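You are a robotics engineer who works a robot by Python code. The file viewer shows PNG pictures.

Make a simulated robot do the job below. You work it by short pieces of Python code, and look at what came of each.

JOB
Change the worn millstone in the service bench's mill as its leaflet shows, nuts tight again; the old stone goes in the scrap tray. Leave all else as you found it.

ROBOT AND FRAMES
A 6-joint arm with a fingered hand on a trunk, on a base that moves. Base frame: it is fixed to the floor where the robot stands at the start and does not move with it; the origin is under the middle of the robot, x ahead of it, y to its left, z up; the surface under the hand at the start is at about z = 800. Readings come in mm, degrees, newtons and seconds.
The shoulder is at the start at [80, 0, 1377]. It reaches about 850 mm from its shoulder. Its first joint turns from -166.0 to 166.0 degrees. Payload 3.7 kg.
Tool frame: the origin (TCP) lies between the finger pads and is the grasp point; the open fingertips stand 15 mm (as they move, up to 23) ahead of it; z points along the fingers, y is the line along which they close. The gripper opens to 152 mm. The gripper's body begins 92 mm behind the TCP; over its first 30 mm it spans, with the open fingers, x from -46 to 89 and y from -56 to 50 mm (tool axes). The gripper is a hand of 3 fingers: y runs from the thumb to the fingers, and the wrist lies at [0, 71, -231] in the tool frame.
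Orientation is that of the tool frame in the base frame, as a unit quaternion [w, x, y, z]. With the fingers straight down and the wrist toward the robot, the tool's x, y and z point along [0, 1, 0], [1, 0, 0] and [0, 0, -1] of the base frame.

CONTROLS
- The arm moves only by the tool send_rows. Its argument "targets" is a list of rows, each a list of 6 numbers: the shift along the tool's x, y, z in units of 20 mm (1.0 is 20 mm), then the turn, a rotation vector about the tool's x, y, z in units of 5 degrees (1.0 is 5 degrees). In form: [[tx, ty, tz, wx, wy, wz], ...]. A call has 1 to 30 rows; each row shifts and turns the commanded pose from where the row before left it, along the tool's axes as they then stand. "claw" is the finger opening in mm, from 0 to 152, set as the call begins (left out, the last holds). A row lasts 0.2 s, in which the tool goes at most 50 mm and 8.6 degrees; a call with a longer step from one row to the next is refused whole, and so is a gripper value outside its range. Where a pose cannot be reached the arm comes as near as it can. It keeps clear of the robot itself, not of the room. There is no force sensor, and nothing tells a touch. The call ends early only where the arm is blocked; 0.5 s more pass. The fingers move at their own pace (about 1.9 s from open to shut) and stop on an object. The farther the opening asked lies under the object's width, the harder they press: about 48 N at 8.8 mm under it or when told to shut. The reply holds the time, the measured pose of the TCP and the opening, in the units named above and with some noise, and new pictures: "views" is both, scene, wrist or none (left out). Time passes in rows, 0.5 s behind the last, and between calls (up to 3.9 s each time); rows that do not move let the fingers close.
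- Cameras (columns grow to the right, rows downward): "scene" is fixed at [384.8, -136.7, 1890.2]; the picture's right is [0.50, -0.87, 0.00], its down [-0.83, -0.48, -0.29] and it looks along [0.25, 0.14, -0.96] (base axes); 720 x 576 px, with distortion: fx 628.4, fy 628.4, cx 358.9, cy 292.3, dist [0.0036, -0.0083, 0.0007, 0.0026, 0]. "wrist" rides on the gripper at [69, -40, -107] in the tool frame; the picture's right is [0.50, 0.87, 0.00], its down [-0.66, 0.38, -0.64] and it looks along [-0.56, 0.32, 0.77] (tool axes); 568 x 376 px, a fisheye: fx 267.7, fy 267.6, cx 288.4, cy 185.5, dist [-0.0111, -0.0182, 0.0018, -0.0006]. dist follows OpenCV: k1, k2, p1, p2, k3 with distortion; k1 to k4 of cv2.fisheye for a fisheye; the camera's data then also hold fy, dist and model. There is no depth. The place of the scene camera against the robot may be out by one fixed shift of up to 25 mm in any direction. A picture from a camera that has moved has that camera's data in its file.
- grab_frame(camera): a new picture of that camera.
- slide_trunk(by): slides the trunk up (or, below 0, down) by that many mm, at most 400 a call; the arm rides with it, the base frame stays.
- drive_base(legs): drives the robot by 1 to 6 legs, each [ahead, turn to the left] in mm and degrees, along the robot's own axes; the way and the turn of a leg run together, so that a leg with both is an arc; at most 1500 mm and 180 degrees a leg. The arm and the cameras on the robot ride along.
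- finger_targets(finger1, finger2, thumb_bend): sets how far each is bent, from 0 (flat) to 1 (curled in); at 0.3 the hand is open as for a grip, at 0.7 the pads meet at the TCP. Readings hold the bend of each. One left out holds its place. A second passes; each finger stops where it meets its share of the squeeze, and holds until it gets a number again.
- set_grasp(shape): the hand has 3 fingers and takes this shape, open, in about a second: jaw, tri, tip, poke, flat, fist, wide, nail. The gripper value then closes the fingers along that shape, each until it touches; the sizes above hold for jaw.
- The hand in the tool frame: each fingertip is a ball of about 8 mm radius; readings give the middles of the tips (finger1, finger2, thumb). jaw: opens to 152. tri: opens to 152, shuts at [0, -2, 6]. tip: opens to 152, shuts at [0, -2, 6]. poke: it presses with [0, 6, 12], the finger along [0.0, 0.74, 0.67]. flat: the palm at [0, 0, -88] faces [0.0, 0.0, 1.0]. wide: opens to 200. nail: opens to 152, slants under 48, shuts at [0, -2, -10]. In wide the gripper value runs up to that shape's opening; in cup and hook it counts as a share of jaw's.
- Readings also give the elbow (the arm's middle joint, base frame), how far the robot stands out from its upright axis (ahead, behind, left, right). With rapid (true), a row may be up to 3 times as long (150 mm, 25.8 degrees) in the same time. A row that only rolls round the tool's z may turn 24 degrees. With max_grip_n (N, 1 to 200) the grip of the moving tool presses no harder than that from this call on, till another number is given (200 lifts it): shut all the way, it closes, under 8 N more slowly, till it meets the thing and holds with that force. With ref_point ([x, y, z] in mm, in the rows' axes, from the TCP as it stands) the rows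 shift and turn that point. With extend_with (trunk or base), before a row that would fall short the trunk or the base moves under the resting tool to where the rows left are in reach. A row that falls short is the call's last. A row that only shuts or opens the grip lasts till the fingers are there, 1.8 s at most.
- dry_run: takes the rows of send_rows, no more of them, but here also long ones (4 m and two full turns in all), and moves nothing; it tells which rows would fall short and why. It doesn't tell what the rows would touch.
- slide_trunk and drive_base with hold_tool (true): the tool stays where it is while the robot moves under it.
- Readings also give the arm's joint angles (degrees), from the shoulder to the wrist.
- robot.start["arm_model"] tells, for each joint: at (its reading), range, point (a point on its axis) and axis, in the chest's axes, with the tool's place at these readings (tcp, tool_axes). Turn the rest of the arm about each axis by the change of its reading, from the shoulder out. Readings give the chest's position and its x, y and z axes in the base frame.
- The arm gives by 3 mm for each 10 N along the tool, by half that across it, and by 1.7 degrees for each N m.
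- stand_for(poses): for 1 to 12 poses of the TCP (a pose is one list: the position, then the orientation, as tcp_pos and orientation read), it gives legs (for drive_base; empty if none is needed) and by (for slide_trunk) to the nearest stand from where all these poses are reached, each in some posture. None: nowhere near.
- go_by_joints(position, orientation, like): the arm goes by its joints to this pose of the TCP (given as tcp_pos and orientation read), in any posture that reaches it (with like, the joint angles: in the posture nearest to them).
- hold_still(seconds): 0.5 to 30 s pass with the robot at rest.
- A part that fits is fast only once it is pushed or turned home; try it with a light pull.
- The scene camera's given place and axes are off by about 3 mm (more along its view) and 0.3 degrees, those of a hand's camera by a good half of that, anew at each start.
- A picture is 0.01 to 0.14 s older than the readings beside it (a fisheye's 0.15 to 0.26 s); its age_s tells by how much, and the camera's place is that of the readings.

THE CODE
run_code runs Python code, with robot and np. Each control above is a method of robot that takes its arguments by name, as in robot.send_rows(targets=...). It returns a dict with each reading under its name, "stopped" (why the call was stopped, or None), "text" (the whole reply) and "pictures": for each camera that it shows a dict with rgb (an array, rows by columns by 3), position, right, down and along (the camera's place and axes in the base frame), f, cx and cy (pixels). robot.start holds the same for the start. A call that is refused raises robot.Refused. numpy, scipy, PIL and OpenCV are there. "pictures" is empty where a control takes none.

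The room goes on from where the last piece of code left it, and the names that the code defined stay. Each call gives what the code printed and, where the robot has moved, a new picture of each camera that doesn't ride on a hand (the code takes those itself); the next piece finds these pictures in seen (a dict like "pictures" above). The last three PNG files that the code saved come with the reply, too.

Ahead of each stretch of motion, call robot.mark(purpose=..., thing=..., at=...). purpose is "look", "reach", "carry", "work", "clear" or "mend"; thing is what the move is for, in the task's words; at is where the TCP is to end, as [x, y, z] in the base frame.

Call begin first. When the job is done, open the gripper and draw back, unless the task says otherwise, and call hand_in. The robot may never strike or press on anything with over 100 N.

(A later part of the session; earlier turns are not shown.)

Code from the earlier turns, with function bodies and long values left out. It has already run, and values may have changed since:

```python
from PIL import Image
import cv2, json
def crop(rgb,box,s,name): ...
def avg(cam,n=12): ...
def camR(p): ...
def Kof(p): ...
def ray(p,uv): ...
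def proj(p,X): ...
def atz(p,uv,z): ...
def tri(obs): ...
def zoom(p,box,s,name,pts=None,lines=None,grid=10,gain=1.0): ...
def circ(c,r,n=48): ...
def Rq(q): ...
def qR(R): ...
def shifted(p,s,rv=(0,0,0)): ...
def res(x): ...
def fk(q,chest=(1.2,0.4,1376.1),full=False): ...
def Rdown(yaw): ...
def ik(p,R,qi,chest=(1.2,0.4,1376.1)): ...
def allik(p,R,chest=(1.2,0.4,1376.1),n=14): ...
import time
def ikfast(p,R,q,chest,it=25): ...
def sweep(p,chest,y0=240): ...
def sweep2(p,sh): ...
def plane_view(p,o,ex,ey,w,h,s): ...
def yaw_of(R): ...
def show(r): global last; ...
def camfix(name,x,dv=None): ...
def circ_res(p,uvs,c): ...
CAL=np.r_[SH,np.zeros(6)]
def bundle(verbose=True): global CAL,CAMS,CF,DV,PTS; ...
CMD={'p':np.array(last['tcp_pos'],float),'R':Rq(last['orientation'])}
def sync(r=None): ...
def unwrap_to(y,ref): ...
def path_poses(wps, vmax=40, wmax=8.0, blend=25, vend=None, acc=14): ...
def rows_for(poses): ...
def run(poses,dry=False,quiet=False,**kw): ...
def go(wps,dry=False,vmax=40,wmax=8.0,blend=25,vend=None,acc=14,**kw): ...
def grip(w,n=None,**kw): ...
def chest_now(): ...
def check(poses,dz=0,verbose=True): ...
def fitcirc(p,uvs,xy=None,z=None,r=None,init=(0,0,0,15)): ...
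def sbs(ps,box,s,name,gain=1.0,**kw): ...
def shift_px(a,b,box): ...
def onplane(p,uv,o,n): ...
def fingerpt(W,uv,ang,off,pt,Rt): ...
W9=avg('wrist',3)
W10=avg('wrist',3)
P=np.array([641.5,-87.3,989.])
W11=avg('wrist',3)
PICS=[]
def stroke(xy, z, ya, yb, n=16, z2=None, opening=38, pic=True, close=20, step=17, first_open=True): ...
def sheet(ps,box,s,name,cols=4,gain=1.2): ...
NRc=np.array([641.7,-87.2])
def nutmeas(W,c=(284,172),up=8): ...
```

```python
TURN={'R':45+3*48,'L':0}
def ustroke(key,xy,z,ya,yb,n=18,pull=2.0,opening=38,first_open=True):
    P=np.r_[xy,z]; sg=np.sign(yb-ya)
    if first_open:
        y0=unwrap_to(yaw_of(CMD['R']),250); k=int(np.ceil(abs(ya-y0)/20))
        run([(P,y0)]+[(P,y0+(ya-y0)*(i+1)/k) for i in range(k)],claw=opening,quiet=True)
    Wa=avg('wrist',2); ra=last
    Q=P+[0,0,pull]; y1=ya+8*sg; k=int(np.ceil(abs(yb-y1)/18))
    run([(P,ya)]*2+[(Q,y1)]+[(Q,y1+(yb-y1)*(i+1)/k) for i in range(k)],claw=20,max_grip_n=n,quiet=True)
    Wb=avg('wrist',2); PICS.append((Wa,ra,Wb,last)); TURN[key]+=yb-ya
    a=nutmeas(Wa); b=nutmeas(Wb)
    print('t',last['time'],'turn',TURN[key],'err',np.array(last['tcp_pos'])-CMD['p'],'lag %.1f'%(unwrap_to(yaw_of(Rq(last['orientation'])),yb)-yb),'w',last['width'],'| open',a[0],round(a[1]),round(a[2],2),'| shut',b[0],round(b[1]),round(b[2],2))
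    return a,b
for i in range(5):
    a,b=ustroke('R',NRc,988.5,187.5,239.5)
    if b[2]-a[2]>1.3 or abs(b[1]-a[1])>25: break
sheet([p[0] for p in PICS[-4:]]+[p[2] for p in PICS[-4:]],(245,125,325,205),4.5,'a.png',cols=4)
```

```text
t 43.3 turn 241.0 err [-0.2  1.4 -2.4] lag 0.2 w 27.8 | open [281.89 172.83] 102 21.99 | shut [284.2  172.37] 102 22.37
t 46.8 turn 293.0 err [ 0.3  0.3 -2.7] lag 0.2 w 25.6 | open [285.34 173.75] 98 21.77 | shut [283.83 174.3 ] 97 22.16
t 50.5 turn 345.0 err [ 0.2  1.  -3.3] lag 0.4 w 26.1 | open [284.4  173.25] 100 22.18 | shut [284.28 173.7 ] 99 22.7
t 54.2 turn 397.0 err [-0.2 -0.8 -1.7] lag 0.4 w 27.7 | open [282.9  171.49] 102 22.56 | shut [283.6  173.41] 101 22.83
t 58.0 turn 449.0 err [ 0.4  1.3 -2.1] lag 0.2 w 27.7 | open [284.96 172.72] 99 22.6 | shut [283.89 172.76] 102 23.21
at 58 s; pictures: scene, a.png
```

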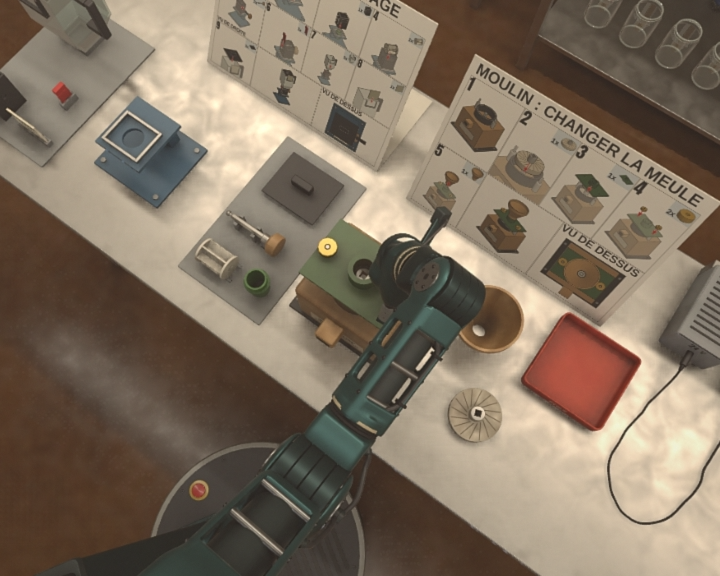

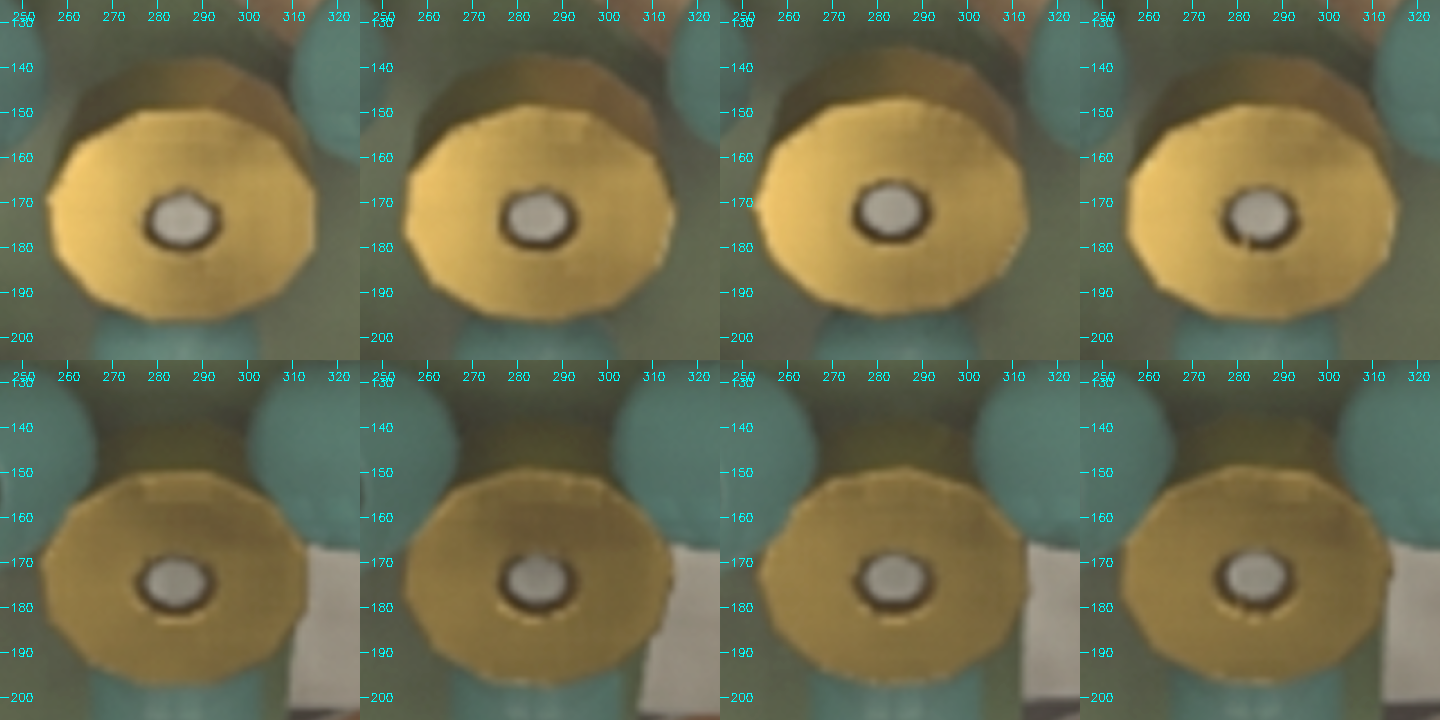

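```python
for i in range(7):
    a,b=ustroke('R',NRc,989.3,187.5,239.5,pull=2.2)
    if b[2]-a[2]>1.4 or abs(b[1]-a[1])>25: break
sheet([p[0] for p in PICS[-4:]]+[p[2] for p in PICS[-4:]],(245,125,325,205),4.5,'a.png',cols=4)
```

```text
t 61.6 turn 501.0 err [ 1.7  1.1 -2.4] lag 0.0 w 25.4 | open [285.67 172.87] 99 22.53 | shut [284.2  173.09] 100 23.06
t 65.1 turn 553.0 err [ 0.4  1.2 -2.4] lag 0.2 w 25.0 | open [285.04 173.03] 97 22.84 | shut [284.49 172.63] 102 23.45
t 68.7 turn 605.0 err [ 1.4  0.5 -1.8] lag 0.2 w 26.3 | open [284.26 172.34] 100 23.21 | shut [284.4  173.08] 102 23.59
t 72.1 turn 657.0 err [ 1.   0.3 -1.2] lag 0.2 w 26.6 | open [283.03 172.05] 96 23.19 | shut [284.21 172.73] 103 23.83
t 75.6 turn 709.0 err [ 0.8  0.6 -1.6] lag 0.6 w 25.8 | open [285.2  172.22] 93 23.55 | shut [284.32 172.06] 102 24.03
t 79.4 turn 761.0 err [ 0.1  1.1 -1.7] lag 0.1 w 26.6 | open [285.69 173.16] 94 23.32 | shut [284.28 173.61] 95 23.94
t 83.2 turn 813.0 err [-0.3  1.3 -1.3] lag 0.6 w 26.8 | open [282.8  172.77] 96 23.73 | shut [284.32 172.48] 97 24.25
at 83 s; pictures: scene, a.png
```

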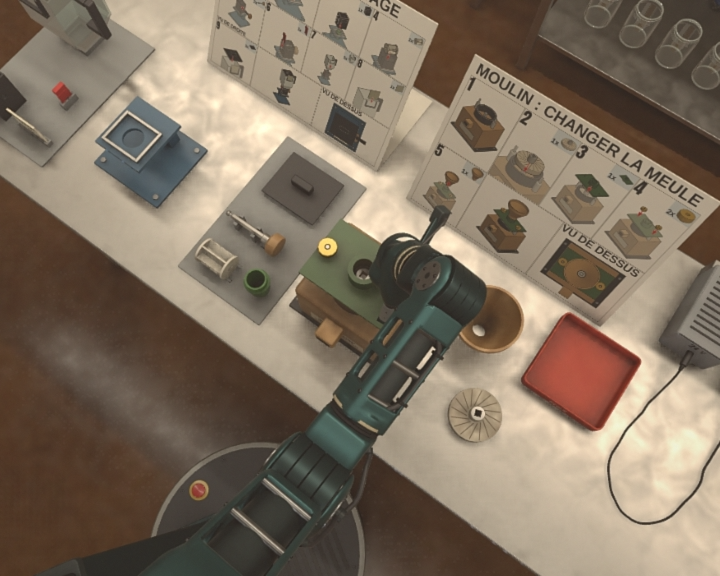

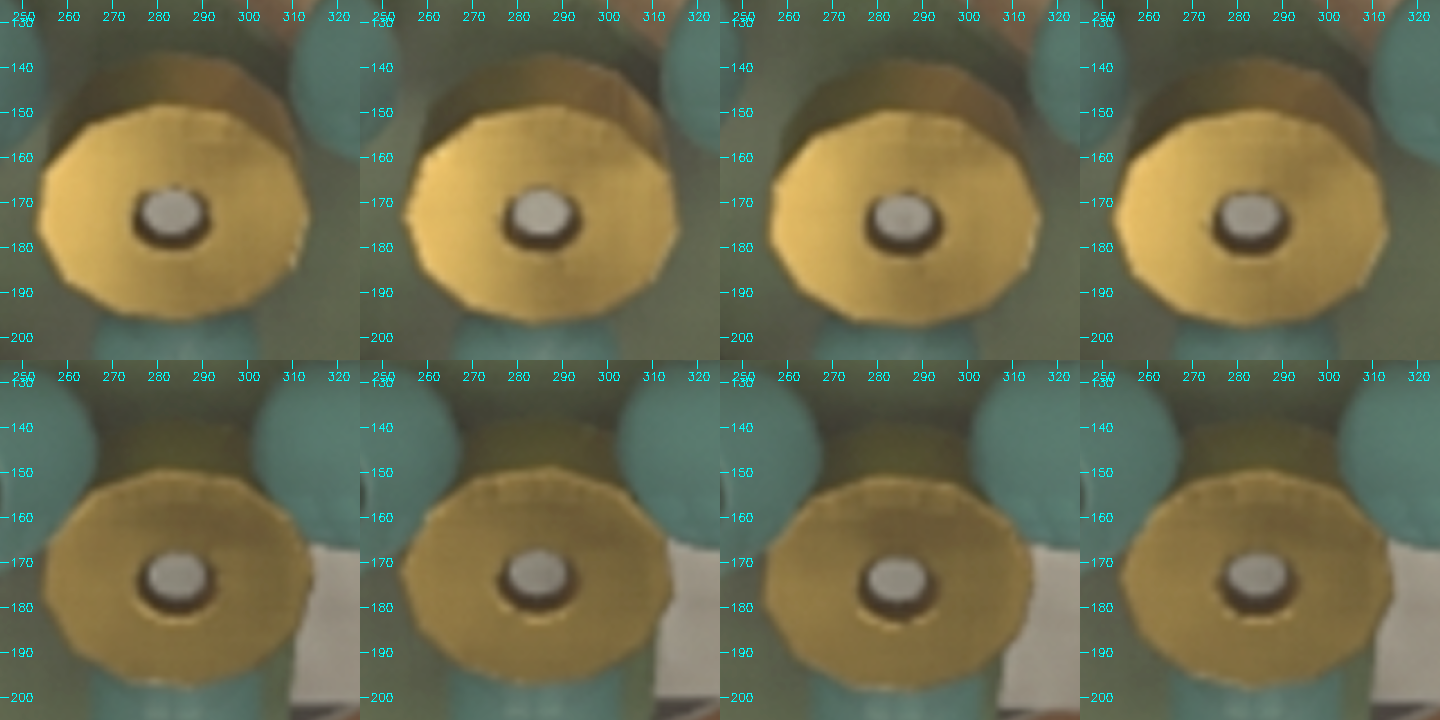

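```python
t0=time.time()
for i in range(6):
    a,b=ustroke('R',NRc,990.2,187.5,239.5,pull=2.5)
    if b[2]-a[2]>1.4 or abs(b[1]-a[1])>25: break
print(time.time()-t0)
sheet([p[0] for p in PICS[-4:]]+[p[2] for p in PICS[-4:]],(245,125,325,205),4.5,'a.png',cols=4)
```

```text
t 86.6 turn 865.0 err [ 2.1  0.4 -1.4] lag 0.2 w 26.9 | open [282.94 172.02] 96 23.87 | shut [283.16 171.41] 95 24.54
t 90.1 turn 917.0 err [ 0.   0.5 -2.6] lag 0.2 w 26.6 | open [283.89 172.26] 90 23.77 | shut [283.95 171.87] 93 24.38
t 93.7 turn 969.0 err [-0.6  1.  -3.6] lag 0.5 w 27.4 | open [284.32 172.79] 86 23.94 | shut [284.1  171.77] 90 24.61
t 97.1 turn 1021.0 err [ 0.5  1.3 -3.2] lag 0.6 w 27.4 | open [282.36 171.56] 81 23.94 | shut [283.9  172.56] 86 24.62
t 100.7 turn 1073.0 err [-0.3  1.1 -2.8] lag 0.5 w 25.2 | open [284.29 172.89] 80 24.26 | shut [283.62 172.3 ] 84 24.72
t 104.3 turn 1125.0 err [ 0.1  0.  -2.8] lag 0.5 w 27.4 | open [283.54 172.66] 77 24.25 | shut [283.43 172.09] 85 24.94
79.97702622413635
at 104 s; pictures: scene, a.png
```

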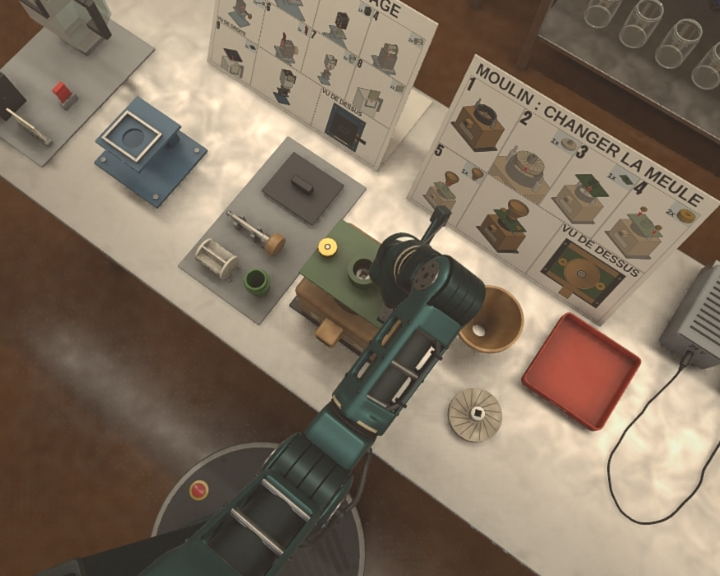

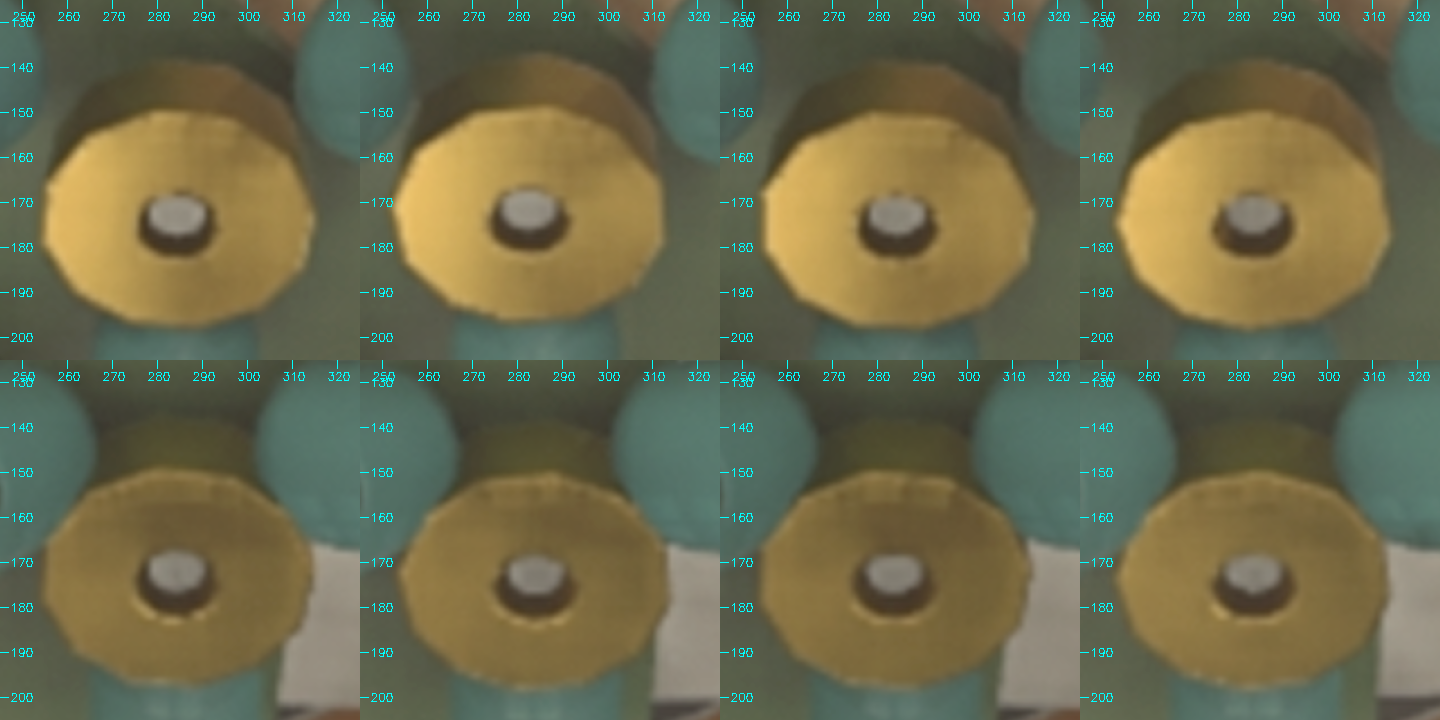

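```python
def zfor(key): return 988.3+TURN[key]/360*1.0
def freed(a,b): return b[2]-a[2]>1.5 or (a[1]-b[1])>18
for i in range(8):
    a,b=ustroke('R',NRc,zfor('R'),187.5,240.5,pull=2.5)
    if freed(a,b): break
sheet([p[0] for p in PICS[-4:]]+[p[2] for p in PICS[-4:]],(245,125,325,205),4.5,'a.png',cols=4)
```

```text
t 107.8 turn 1178.0 err [ 0.7   0.1  -2.72] lag 0.4 w 26.6 | open [284.3 170.8] 77 24.28 | shut [283.67 170.52] 83 24.79
t 111.4 turn 1231.0 err [ 0.6   0.5  -2.67] lag 0.5 w 26.8 | open [283.47 170.15] 74 24.36 | shut [284.23 170.31] 82 25.0
t 114.9 turn 1284.0 err [ 0.2   1.6  -1.72] lag 0.4 w 27.7 | open [284.6  170.44] 74 24.47 | shut [283.7 171.5] 75 24.89
t 118.5 turn 1337.0 err [ 1.3  -0.5  -3.47] lag 0.4 w 27.4 | open [284.43 171.75] 71 24.62 | shut [283.63 170.85] 76 25.23
t 122.2 turn 1390.0 err [-0.3   0.9  -2.61] lag 0.5 w 27.1 | open [283.41 170.99] 68 24.81 | shut [282.47 169.1 ] 74 25.59
t 125.7 turn 1443.0 err [-0.3   1.   -2.76] lag 0.4 w 28.1 | open [284.53 169.85] 67 24.71 | shut [282.63 168.7 ] 74 25.66
t 130.0 turn 1496.0 err [-1.3  -1.3  -2.31] lag 0.6 w 26.6 | open [284.96 171.33] 62 24.94 | shut [281.98 167.81] 75 26.06
t 133.5 turn 1549.0 err [-1.    0.8  -2.46] lag 0.1 w 26.8 | open [283.42 170.68] 61 24.98 | shut [282.87 168.22] 71 25.89
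at 133 s; pictures: scene, a.png
```

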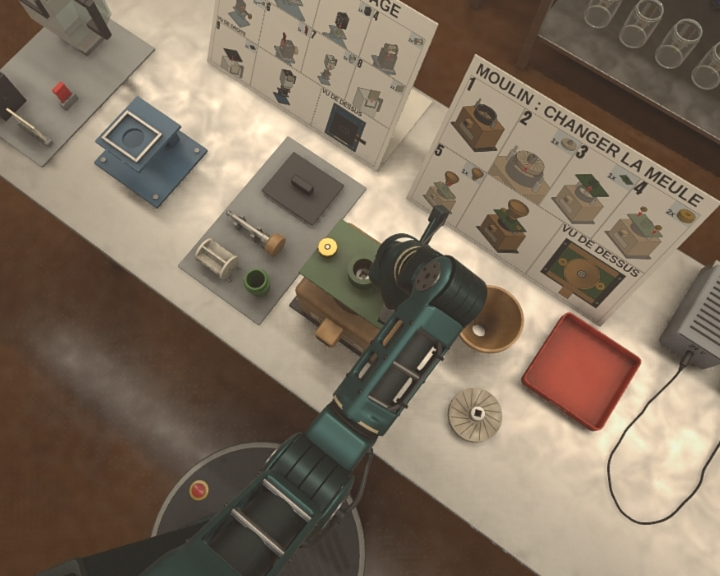

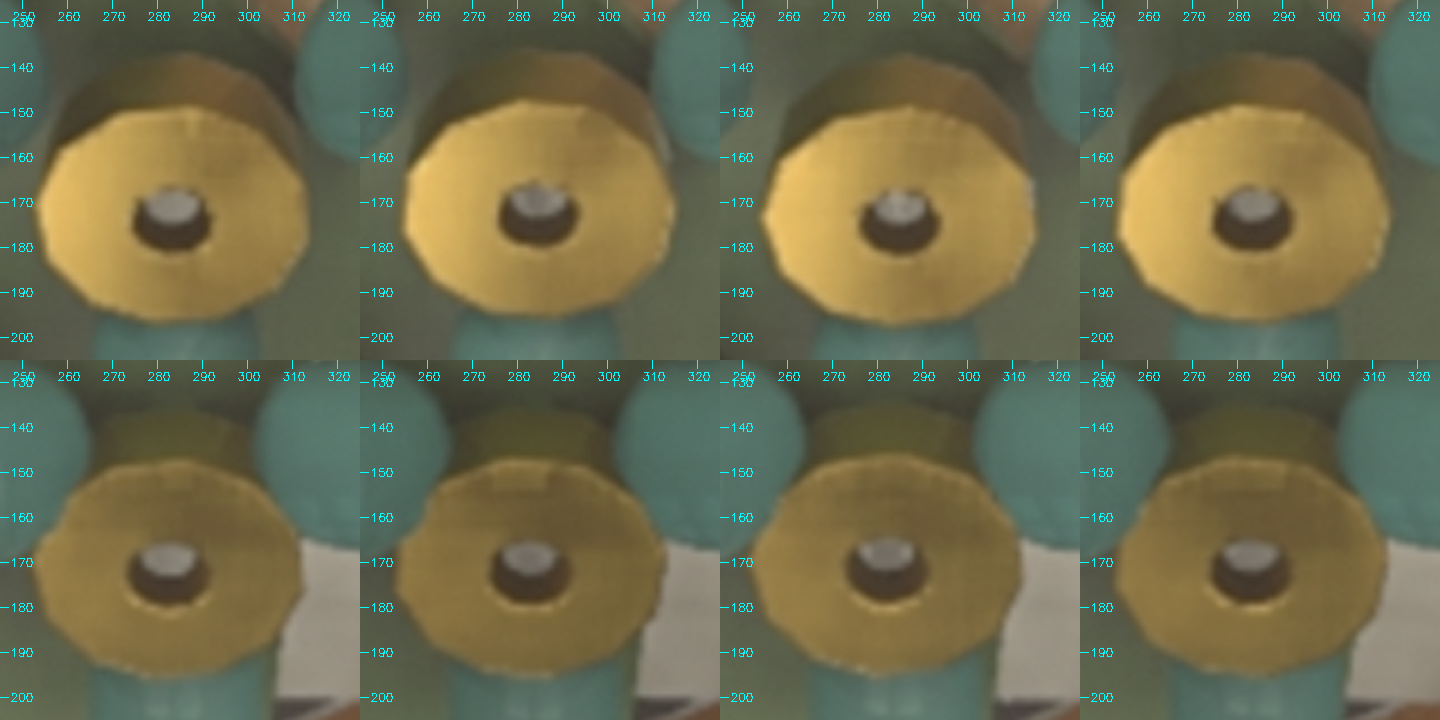

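```python
def zfor(key): return 987.6+TURN[key]/360*1.0
zs=[]
for i in range(14):
    a,b=ustroke('R',NRc,zfor('R'),187.5,240,pull=2.5)
    if freed(a,b) or last['tcp_pos'][2]-CMD['p'][2]>-0.8: break
sheet([p[0] for p in PICS[-4:]]+[p[2] for p in PICS[-4:]],(245,125,325,205),4.5,'a.png',cols=4)
zoom(PICS[-1][2],(80,60,490,340),3.4,'b.png',gain=1.4)
```

```text
t 137.0 turn 1601.5 err [-1.1  0.5 -4. ] lag 0.3 w 26.8 | open [283.71 170.76] 59 25.15 | shut [282.12 169.64] 69 26.13
t 140.9 turn 1654.0 err [-1.3   0.1  -1.05] lag 0.5 w 27.7 | open [282.63 170.78] 56 25.38 | shut [284.92 167.64] 35 28.69
at 141 s; pictures: scene, a.png, b.png
```

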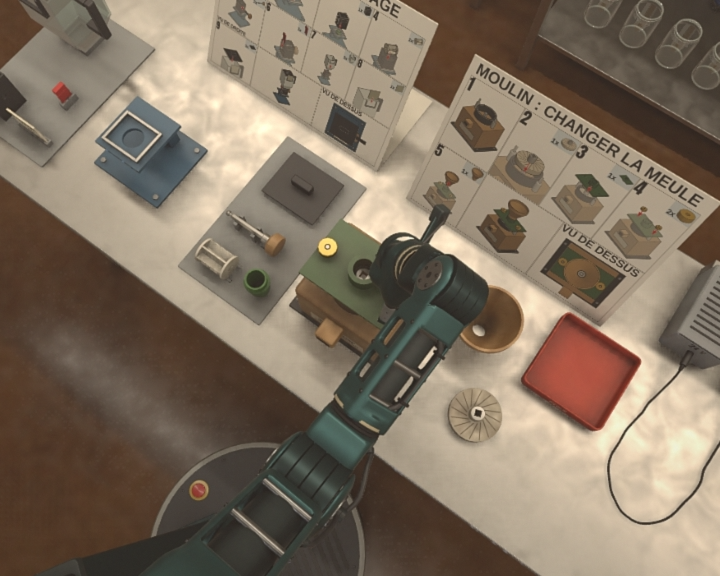

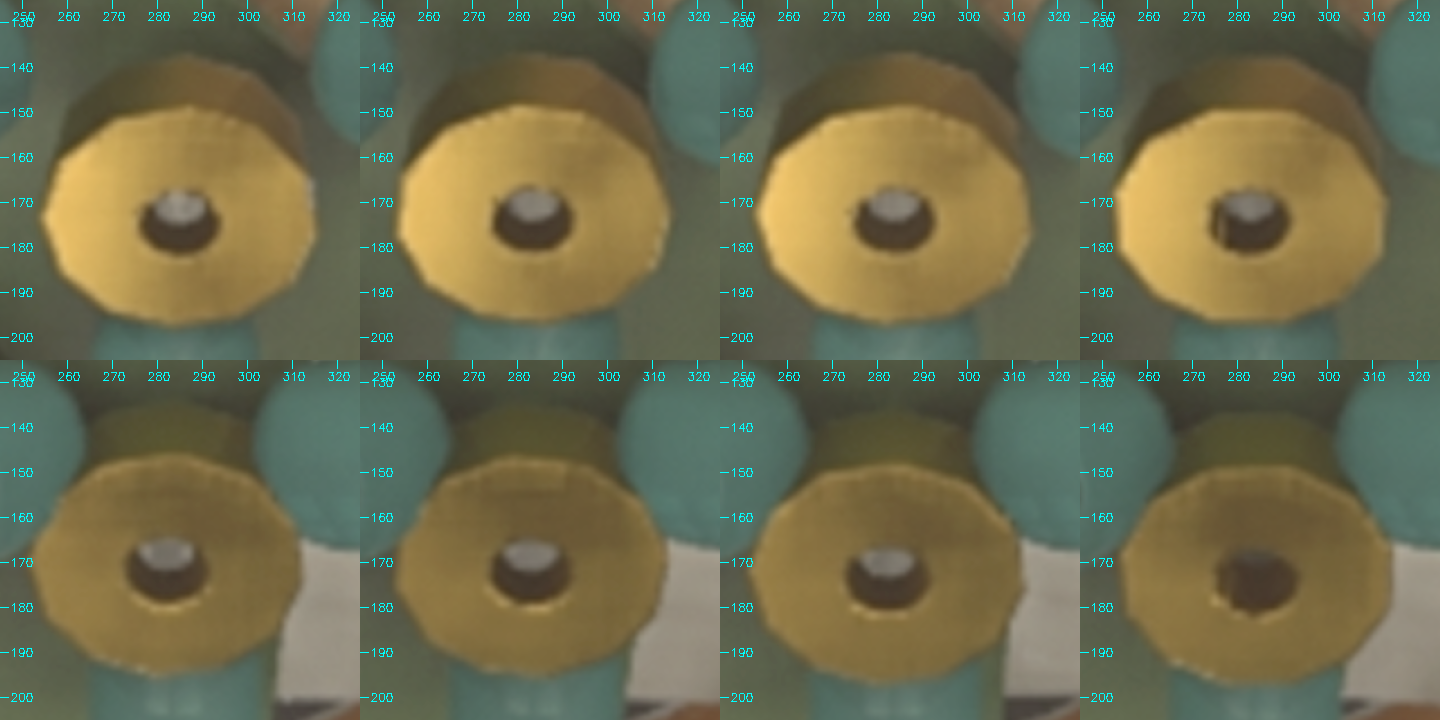

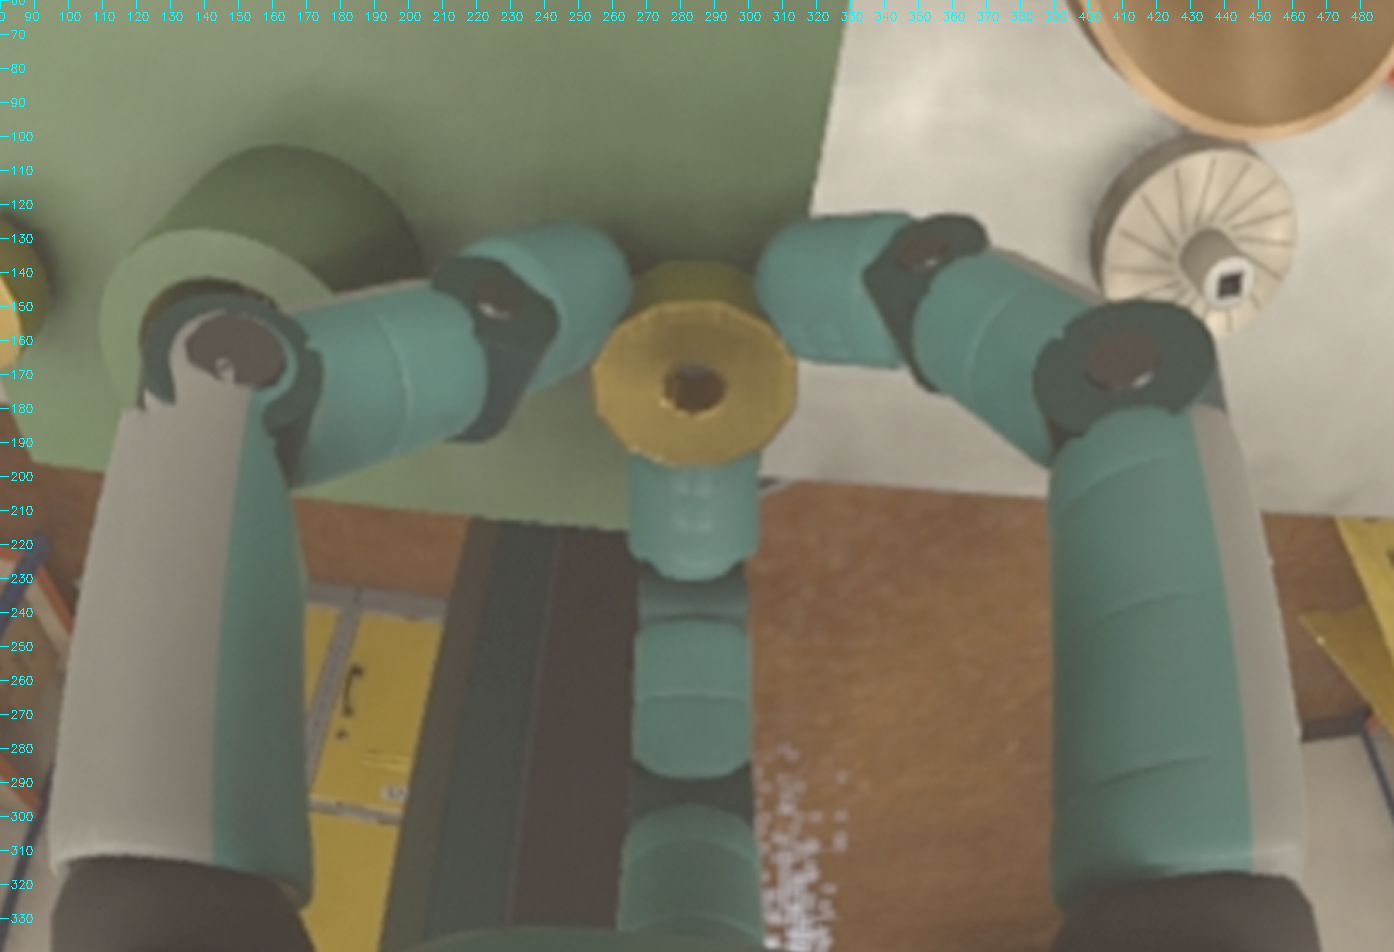

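```python
FREE_R=dict(p=CMD['p'].copy(),yaw=240,W=PICS[-1][2])
NUTR_SET=np.array([530,-188,815.5])
robot.mark(purpose='carry',thing='right nut',at=NUTR_SET.tolist())
z=CMD['p'][2]
run([(np.r_[NRc,z+d],240) for d in (4,11,20,28)])
W12=avg('wrist',3); r12=last
zoom(W12,(200,60,380,240),6,'a.png',gain=1.3)
wp=[(545,-178,1012,205),(530,-188,826,200)]
_=check(path_poses(wp,blend=60,vend=8))
```

```text
t 142.8 pos [641.5, -87.5, 1023.1] yaw 240.3 zaxis [-0.05  0.25] w 27.6 stop None | j [-29.0, 26.7, 0.0, 86.4, 37.1, -95.0, 120.8] chestz 1472.1
   tips [[18.4, 10.6, 6.4], [-16.9, 9.8, 4.4], [0.1, -19.0, 5.0]] [0.63, 0.65, 0.63]
   rows 4 err [-0.2  -0.3   0.55] rot [0.25 0.05 0.34]
[ 634.  -94. 1022.] 237 [  9.  25.  89.  36. -95. 123.] 0.0
[ 619. -108. 1020.] 232 [ 11.  22.  94.  35. -94. 127.] 0.0
[ 598. -129. 1018.] 224 [ 14.  18. 100.  33. -93. 131.] 0.0
[ 576. -149. 1015.] 216 [ 17.  14. 105.  31. -92. 136.] 0.0
[ 555. -169. 1002.] 209 [ 20.  10. 108.  29. -89. 138.] 0.0
[ 542. -180.  967.] 204 [ 22.   6. 105.  28. -82. 137.] 0.0
[ 538. -182.  929.] 203 [ 22.   4.  98.  28. -74. 134.] 0.0
[ 535. -185.  890.] 202 [ 23.   4.  91.  29. -67. 130.] 0.0
[ 532. -186.  855.] 201 [ 23.   4.  83.  31. -60. 127.] 0.0
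[ 531. -188.  834.] 200 [ 23.   5.  77.  33. -56. 124.] 0.0
[ 530. -188.  826.] 200 [ 24.   5.  75.  33. -54. 123.] 0.0
at 143 s; pictures: scene, a.png
```

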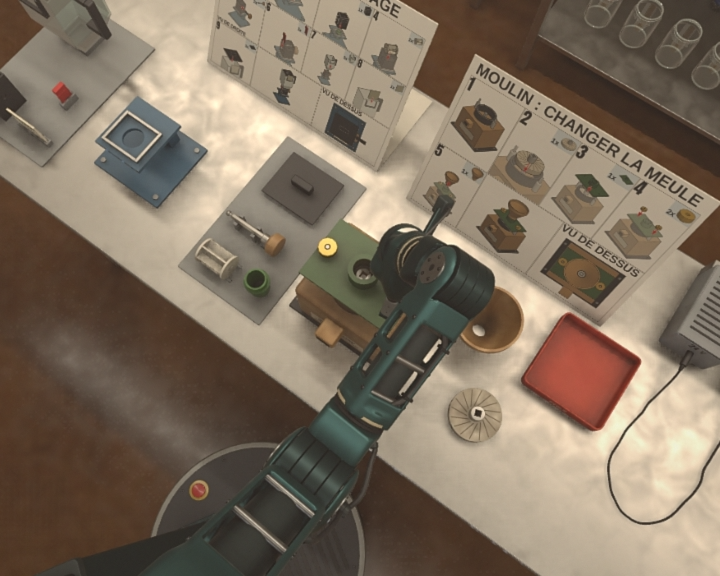

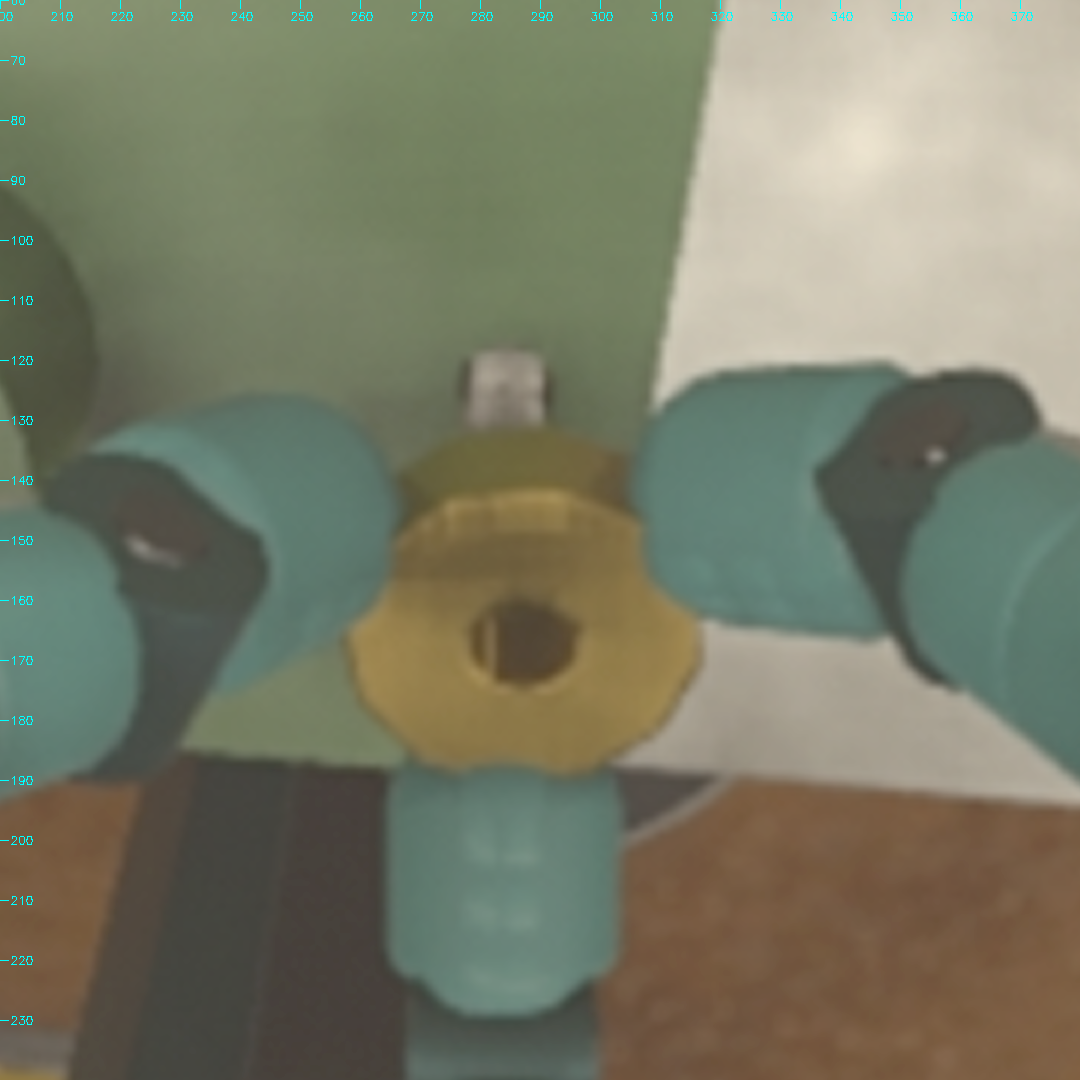

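```python
go([(545,-178,1012,205),(530,-188,826,200)],blend=60,vend=8,vmax=36)
W13=avg('wrist',3); r13=last
sbs([W12,W13],(230,110,340,220),6,'a.png',gain=1.3)
zoom(W13,(0,0,568,376),2.4,'b.png',grid=20)
```

```text
t 145.5 pos [530.1, -188.3, 825.1] yaw 200.4 zaxis [-0.09  0.07] w 27.2 stop None | j [-13.6, 5.1, 0.0, 75.2, 33.5, -54.3, 122.3] chestz 1472.2
   tips [[18.3, 9.5, 6.5], [-16.9, 9.8, 4.4], [-0.6, -17.6, 4.8]] [0.64, 0.65, 0.63]
   rows 11 err [ 0.1 -0.3 -0.9] rot [0.07 0.09 0.36]
at 145 s; pictures: scene, a.png, b.png
```

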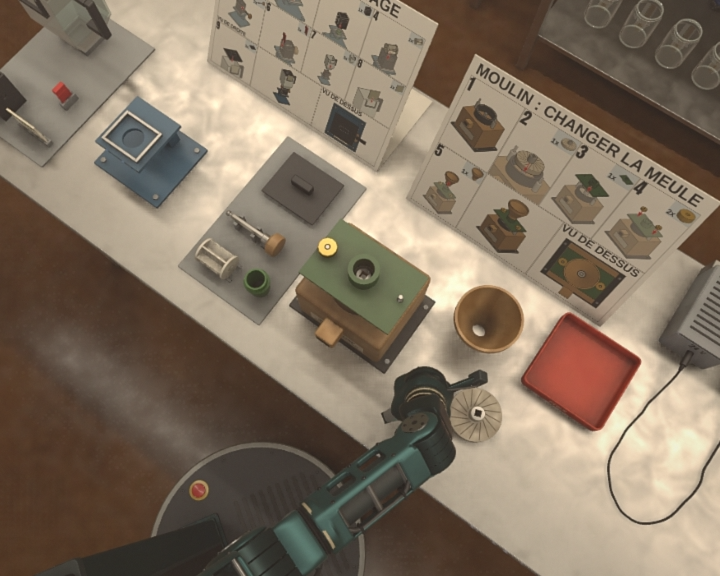

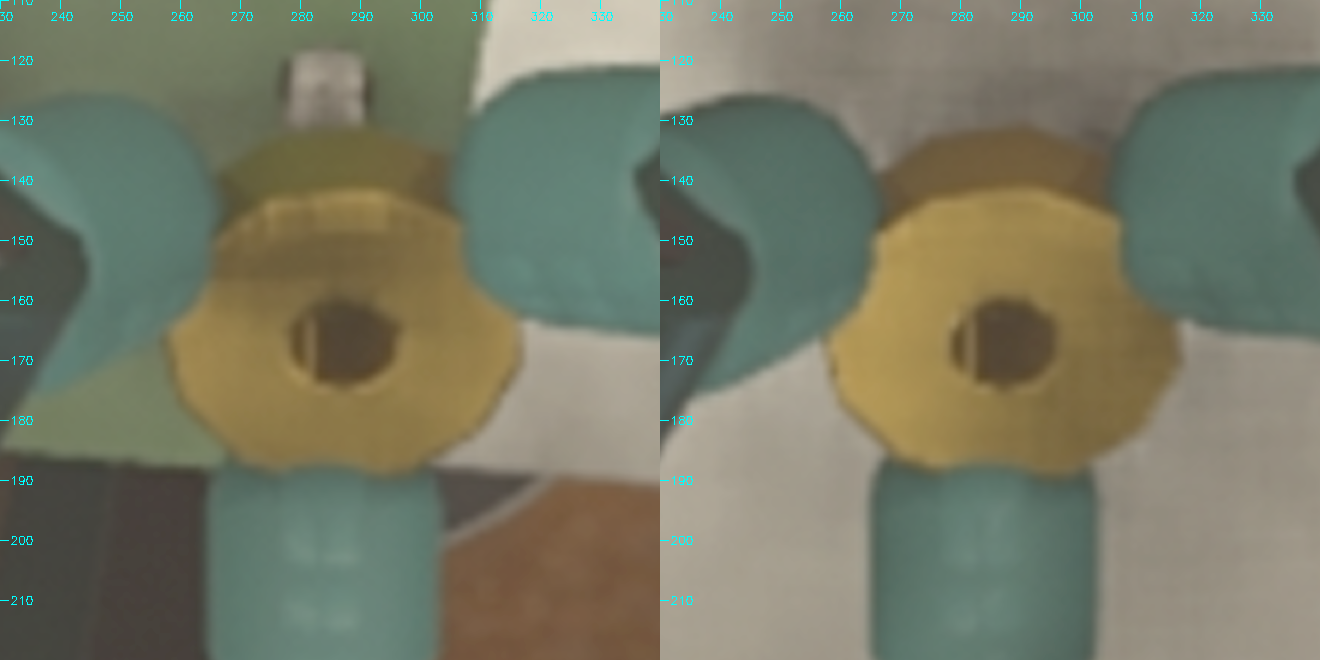

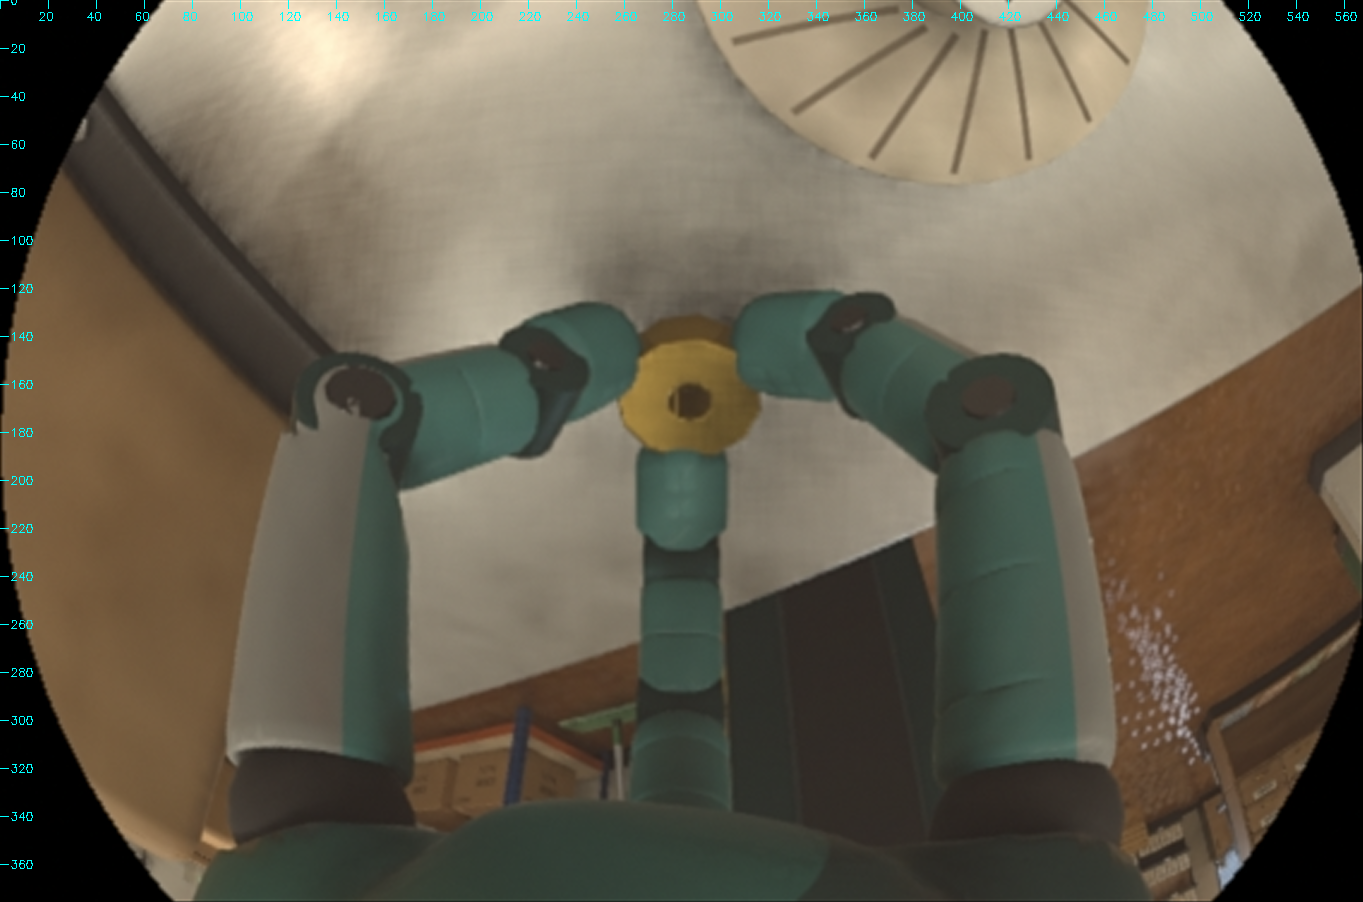

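```python
go([(530,-188,818,200)],vmax=5,acc=5,vend=3)
NUTR_SET=np.array([530,-188,818.])
robot.mark(purpose='clear',thing='right nut',at=[530,-188,850])
P=NUTR_SET
run([(P,200),(P+[0,0,1],200),(P+[0,0,8],200),(P+[0,0,26],200)],claw=40)
W14=avg('wrist',3); r14=last
robot.mark(purpose='reach',thing='left nut',at=[656,48.4,988.5])
wp=[(535,-175,1045,208),(656,48.4,1040,236),(656,48.4,1010,236)]
ps=path_poses(wp,blend=[90,25],vend=8)
_=check(ps)
```

```text
t 146.4 pos [530.1, -188.4, 818.2] yaw 200.4 zaxis [-0.09  0.07] w 26.6 stop None | j [-13.6, 5.5, 0.0, 72.9, 34.3, -52.8, 121.0] chestz 1472.2
   tips [[18.3, 9.5, 6.5], [-16.9, 9.8, 4.4], [-0.3, -19.1, 5.2]] [0.64, 0.65, 0.63]
   rows 2 err [ 0.1 -0.4  0.2] rot [0.07 0.09 0.36]
t 148.5 pos [529.7, -187.6, 843.8] yaw 200.4 zaxis [-0.09  0.07] w 39.2 stop None | j [-13.6, 4.2, 0.0, 80.4, 32.0, -57.9, 125.1] chestz 1472.2
   tips [[24.7, 13.7, 6.5], [-23.8, 13.7, 6.0], [0.3, -28.0, 6.2]] [0.6, 0.6, 0.6]
   rows 4 err [-0.3  0.4 -0.2] rot [0.07 0.09 0.36]
[ 530. -187.  857.] 201 [ 24.   4.  84.  31. -60. 127.] 0.0
[ 531. -185.  884.] 202 [ 23.   3.  90.  30. -66. 129.] 0.0
[ 532. -183.  922.] 203 [ 23.   4.  98.  29. -74. 133.] 0.0
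[ 533. -180.  960.] 205 [ 23.   5. 105.  29. -81. 135.] 0.0
[ 537. -172.  997.] 207 [ 22.   7. 111.  29. -89. 138.] 0.0
[ 548. -152. 1027.] 210 [ 18.  10. 114.  29. -94. 141.] 0.0
[ 564. -121. 1041.] 215 [ 13.  13. 113.  28. -95. 143.] 0.0
[ 582.  -87. 1043.] 219 [  8.  15. 110.  28. -94. 143.] 0.0
[ 601.  -54. 1042.] 223 [  3.  18. 105.  27. -93. 143.] 0.0
[ 619.  -20. 1042.] 227 [ -2.  21. 100.  27. -91. 142.] 0.0
[ 637.   13. 1041.] 232 [ -6.  25.  93.  27. -88. 141.] 0.0
[ 653.   43. 1036.] 235 [ -9.  28.  86.  28. -85. 139.] 0.0
[ 656.   48. 1018.] 236 [-10.  28.  82.  28. -82. 137.] 0.0
[ 656.   48. 1010.] 236 [-10.  28.  81.  28. -80. 136.] 0.0
at 148 s; pictures: scene
```

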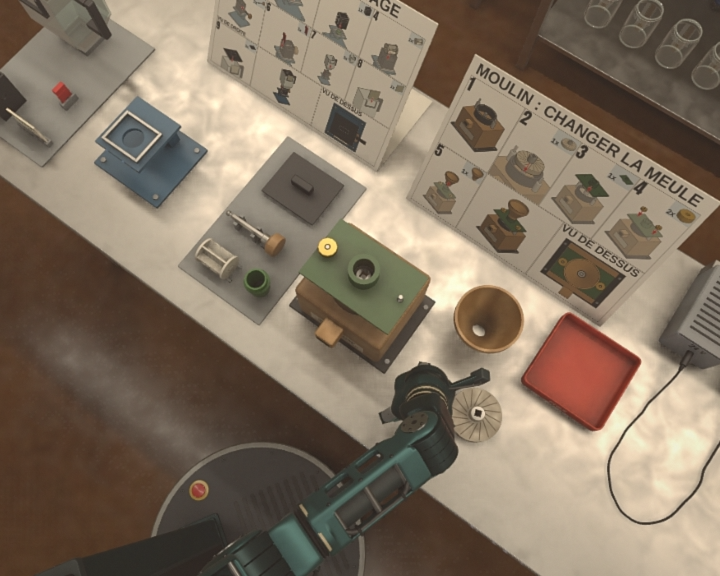

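```python
go([(535,-175,1045,208),(656,48.4,1040,238),(656,48.4,1008,238)],blend=[90,25],vend=8)
W15=avg('wrist',3); r15=last
zoom(camfix(W15,CAL),(170,70,470,290),4.5,'a.png',gain=1.3,pts=[PTS['studL'],PTS['studR']])
zoom(camfix(W14,CAL),(200,80,370,240),5,'b.png',gain=1.3,pts=[(530,-188,816.5)])
s=nutmeas(W15,c=proj(camfix(W15,CAL),PTS['studL'])); print(s, atz(camfix(W15,CAL),s[0],988.2))
```

```text
t 151.7 pos [655.4, 48.7, 1007.5] yaw 238.3 zaxis [-0.06 -0.22] w 39.2 stop None | j [-46.9, 28.0, 0.0, 80.6, 29.1, -81.1, 133.8] chestz 1472.2
   tips [[24.7, 13.7, 6.5], [-23.8, 13.7, 6.0], [0.3, -28.0, 6.2]] [0.6, 0.6, 0.6]
   rows 14 err [-0.6  0.3 -0.5] rot [-0.22  0.06  0.31]
(array([284.51, 148.54]), np.float64(79.5625), np.float64(19.791842596229372)) [656.91  47.48 988.2 ]
at 152 s; pictures: scene, a.png, b.png
```

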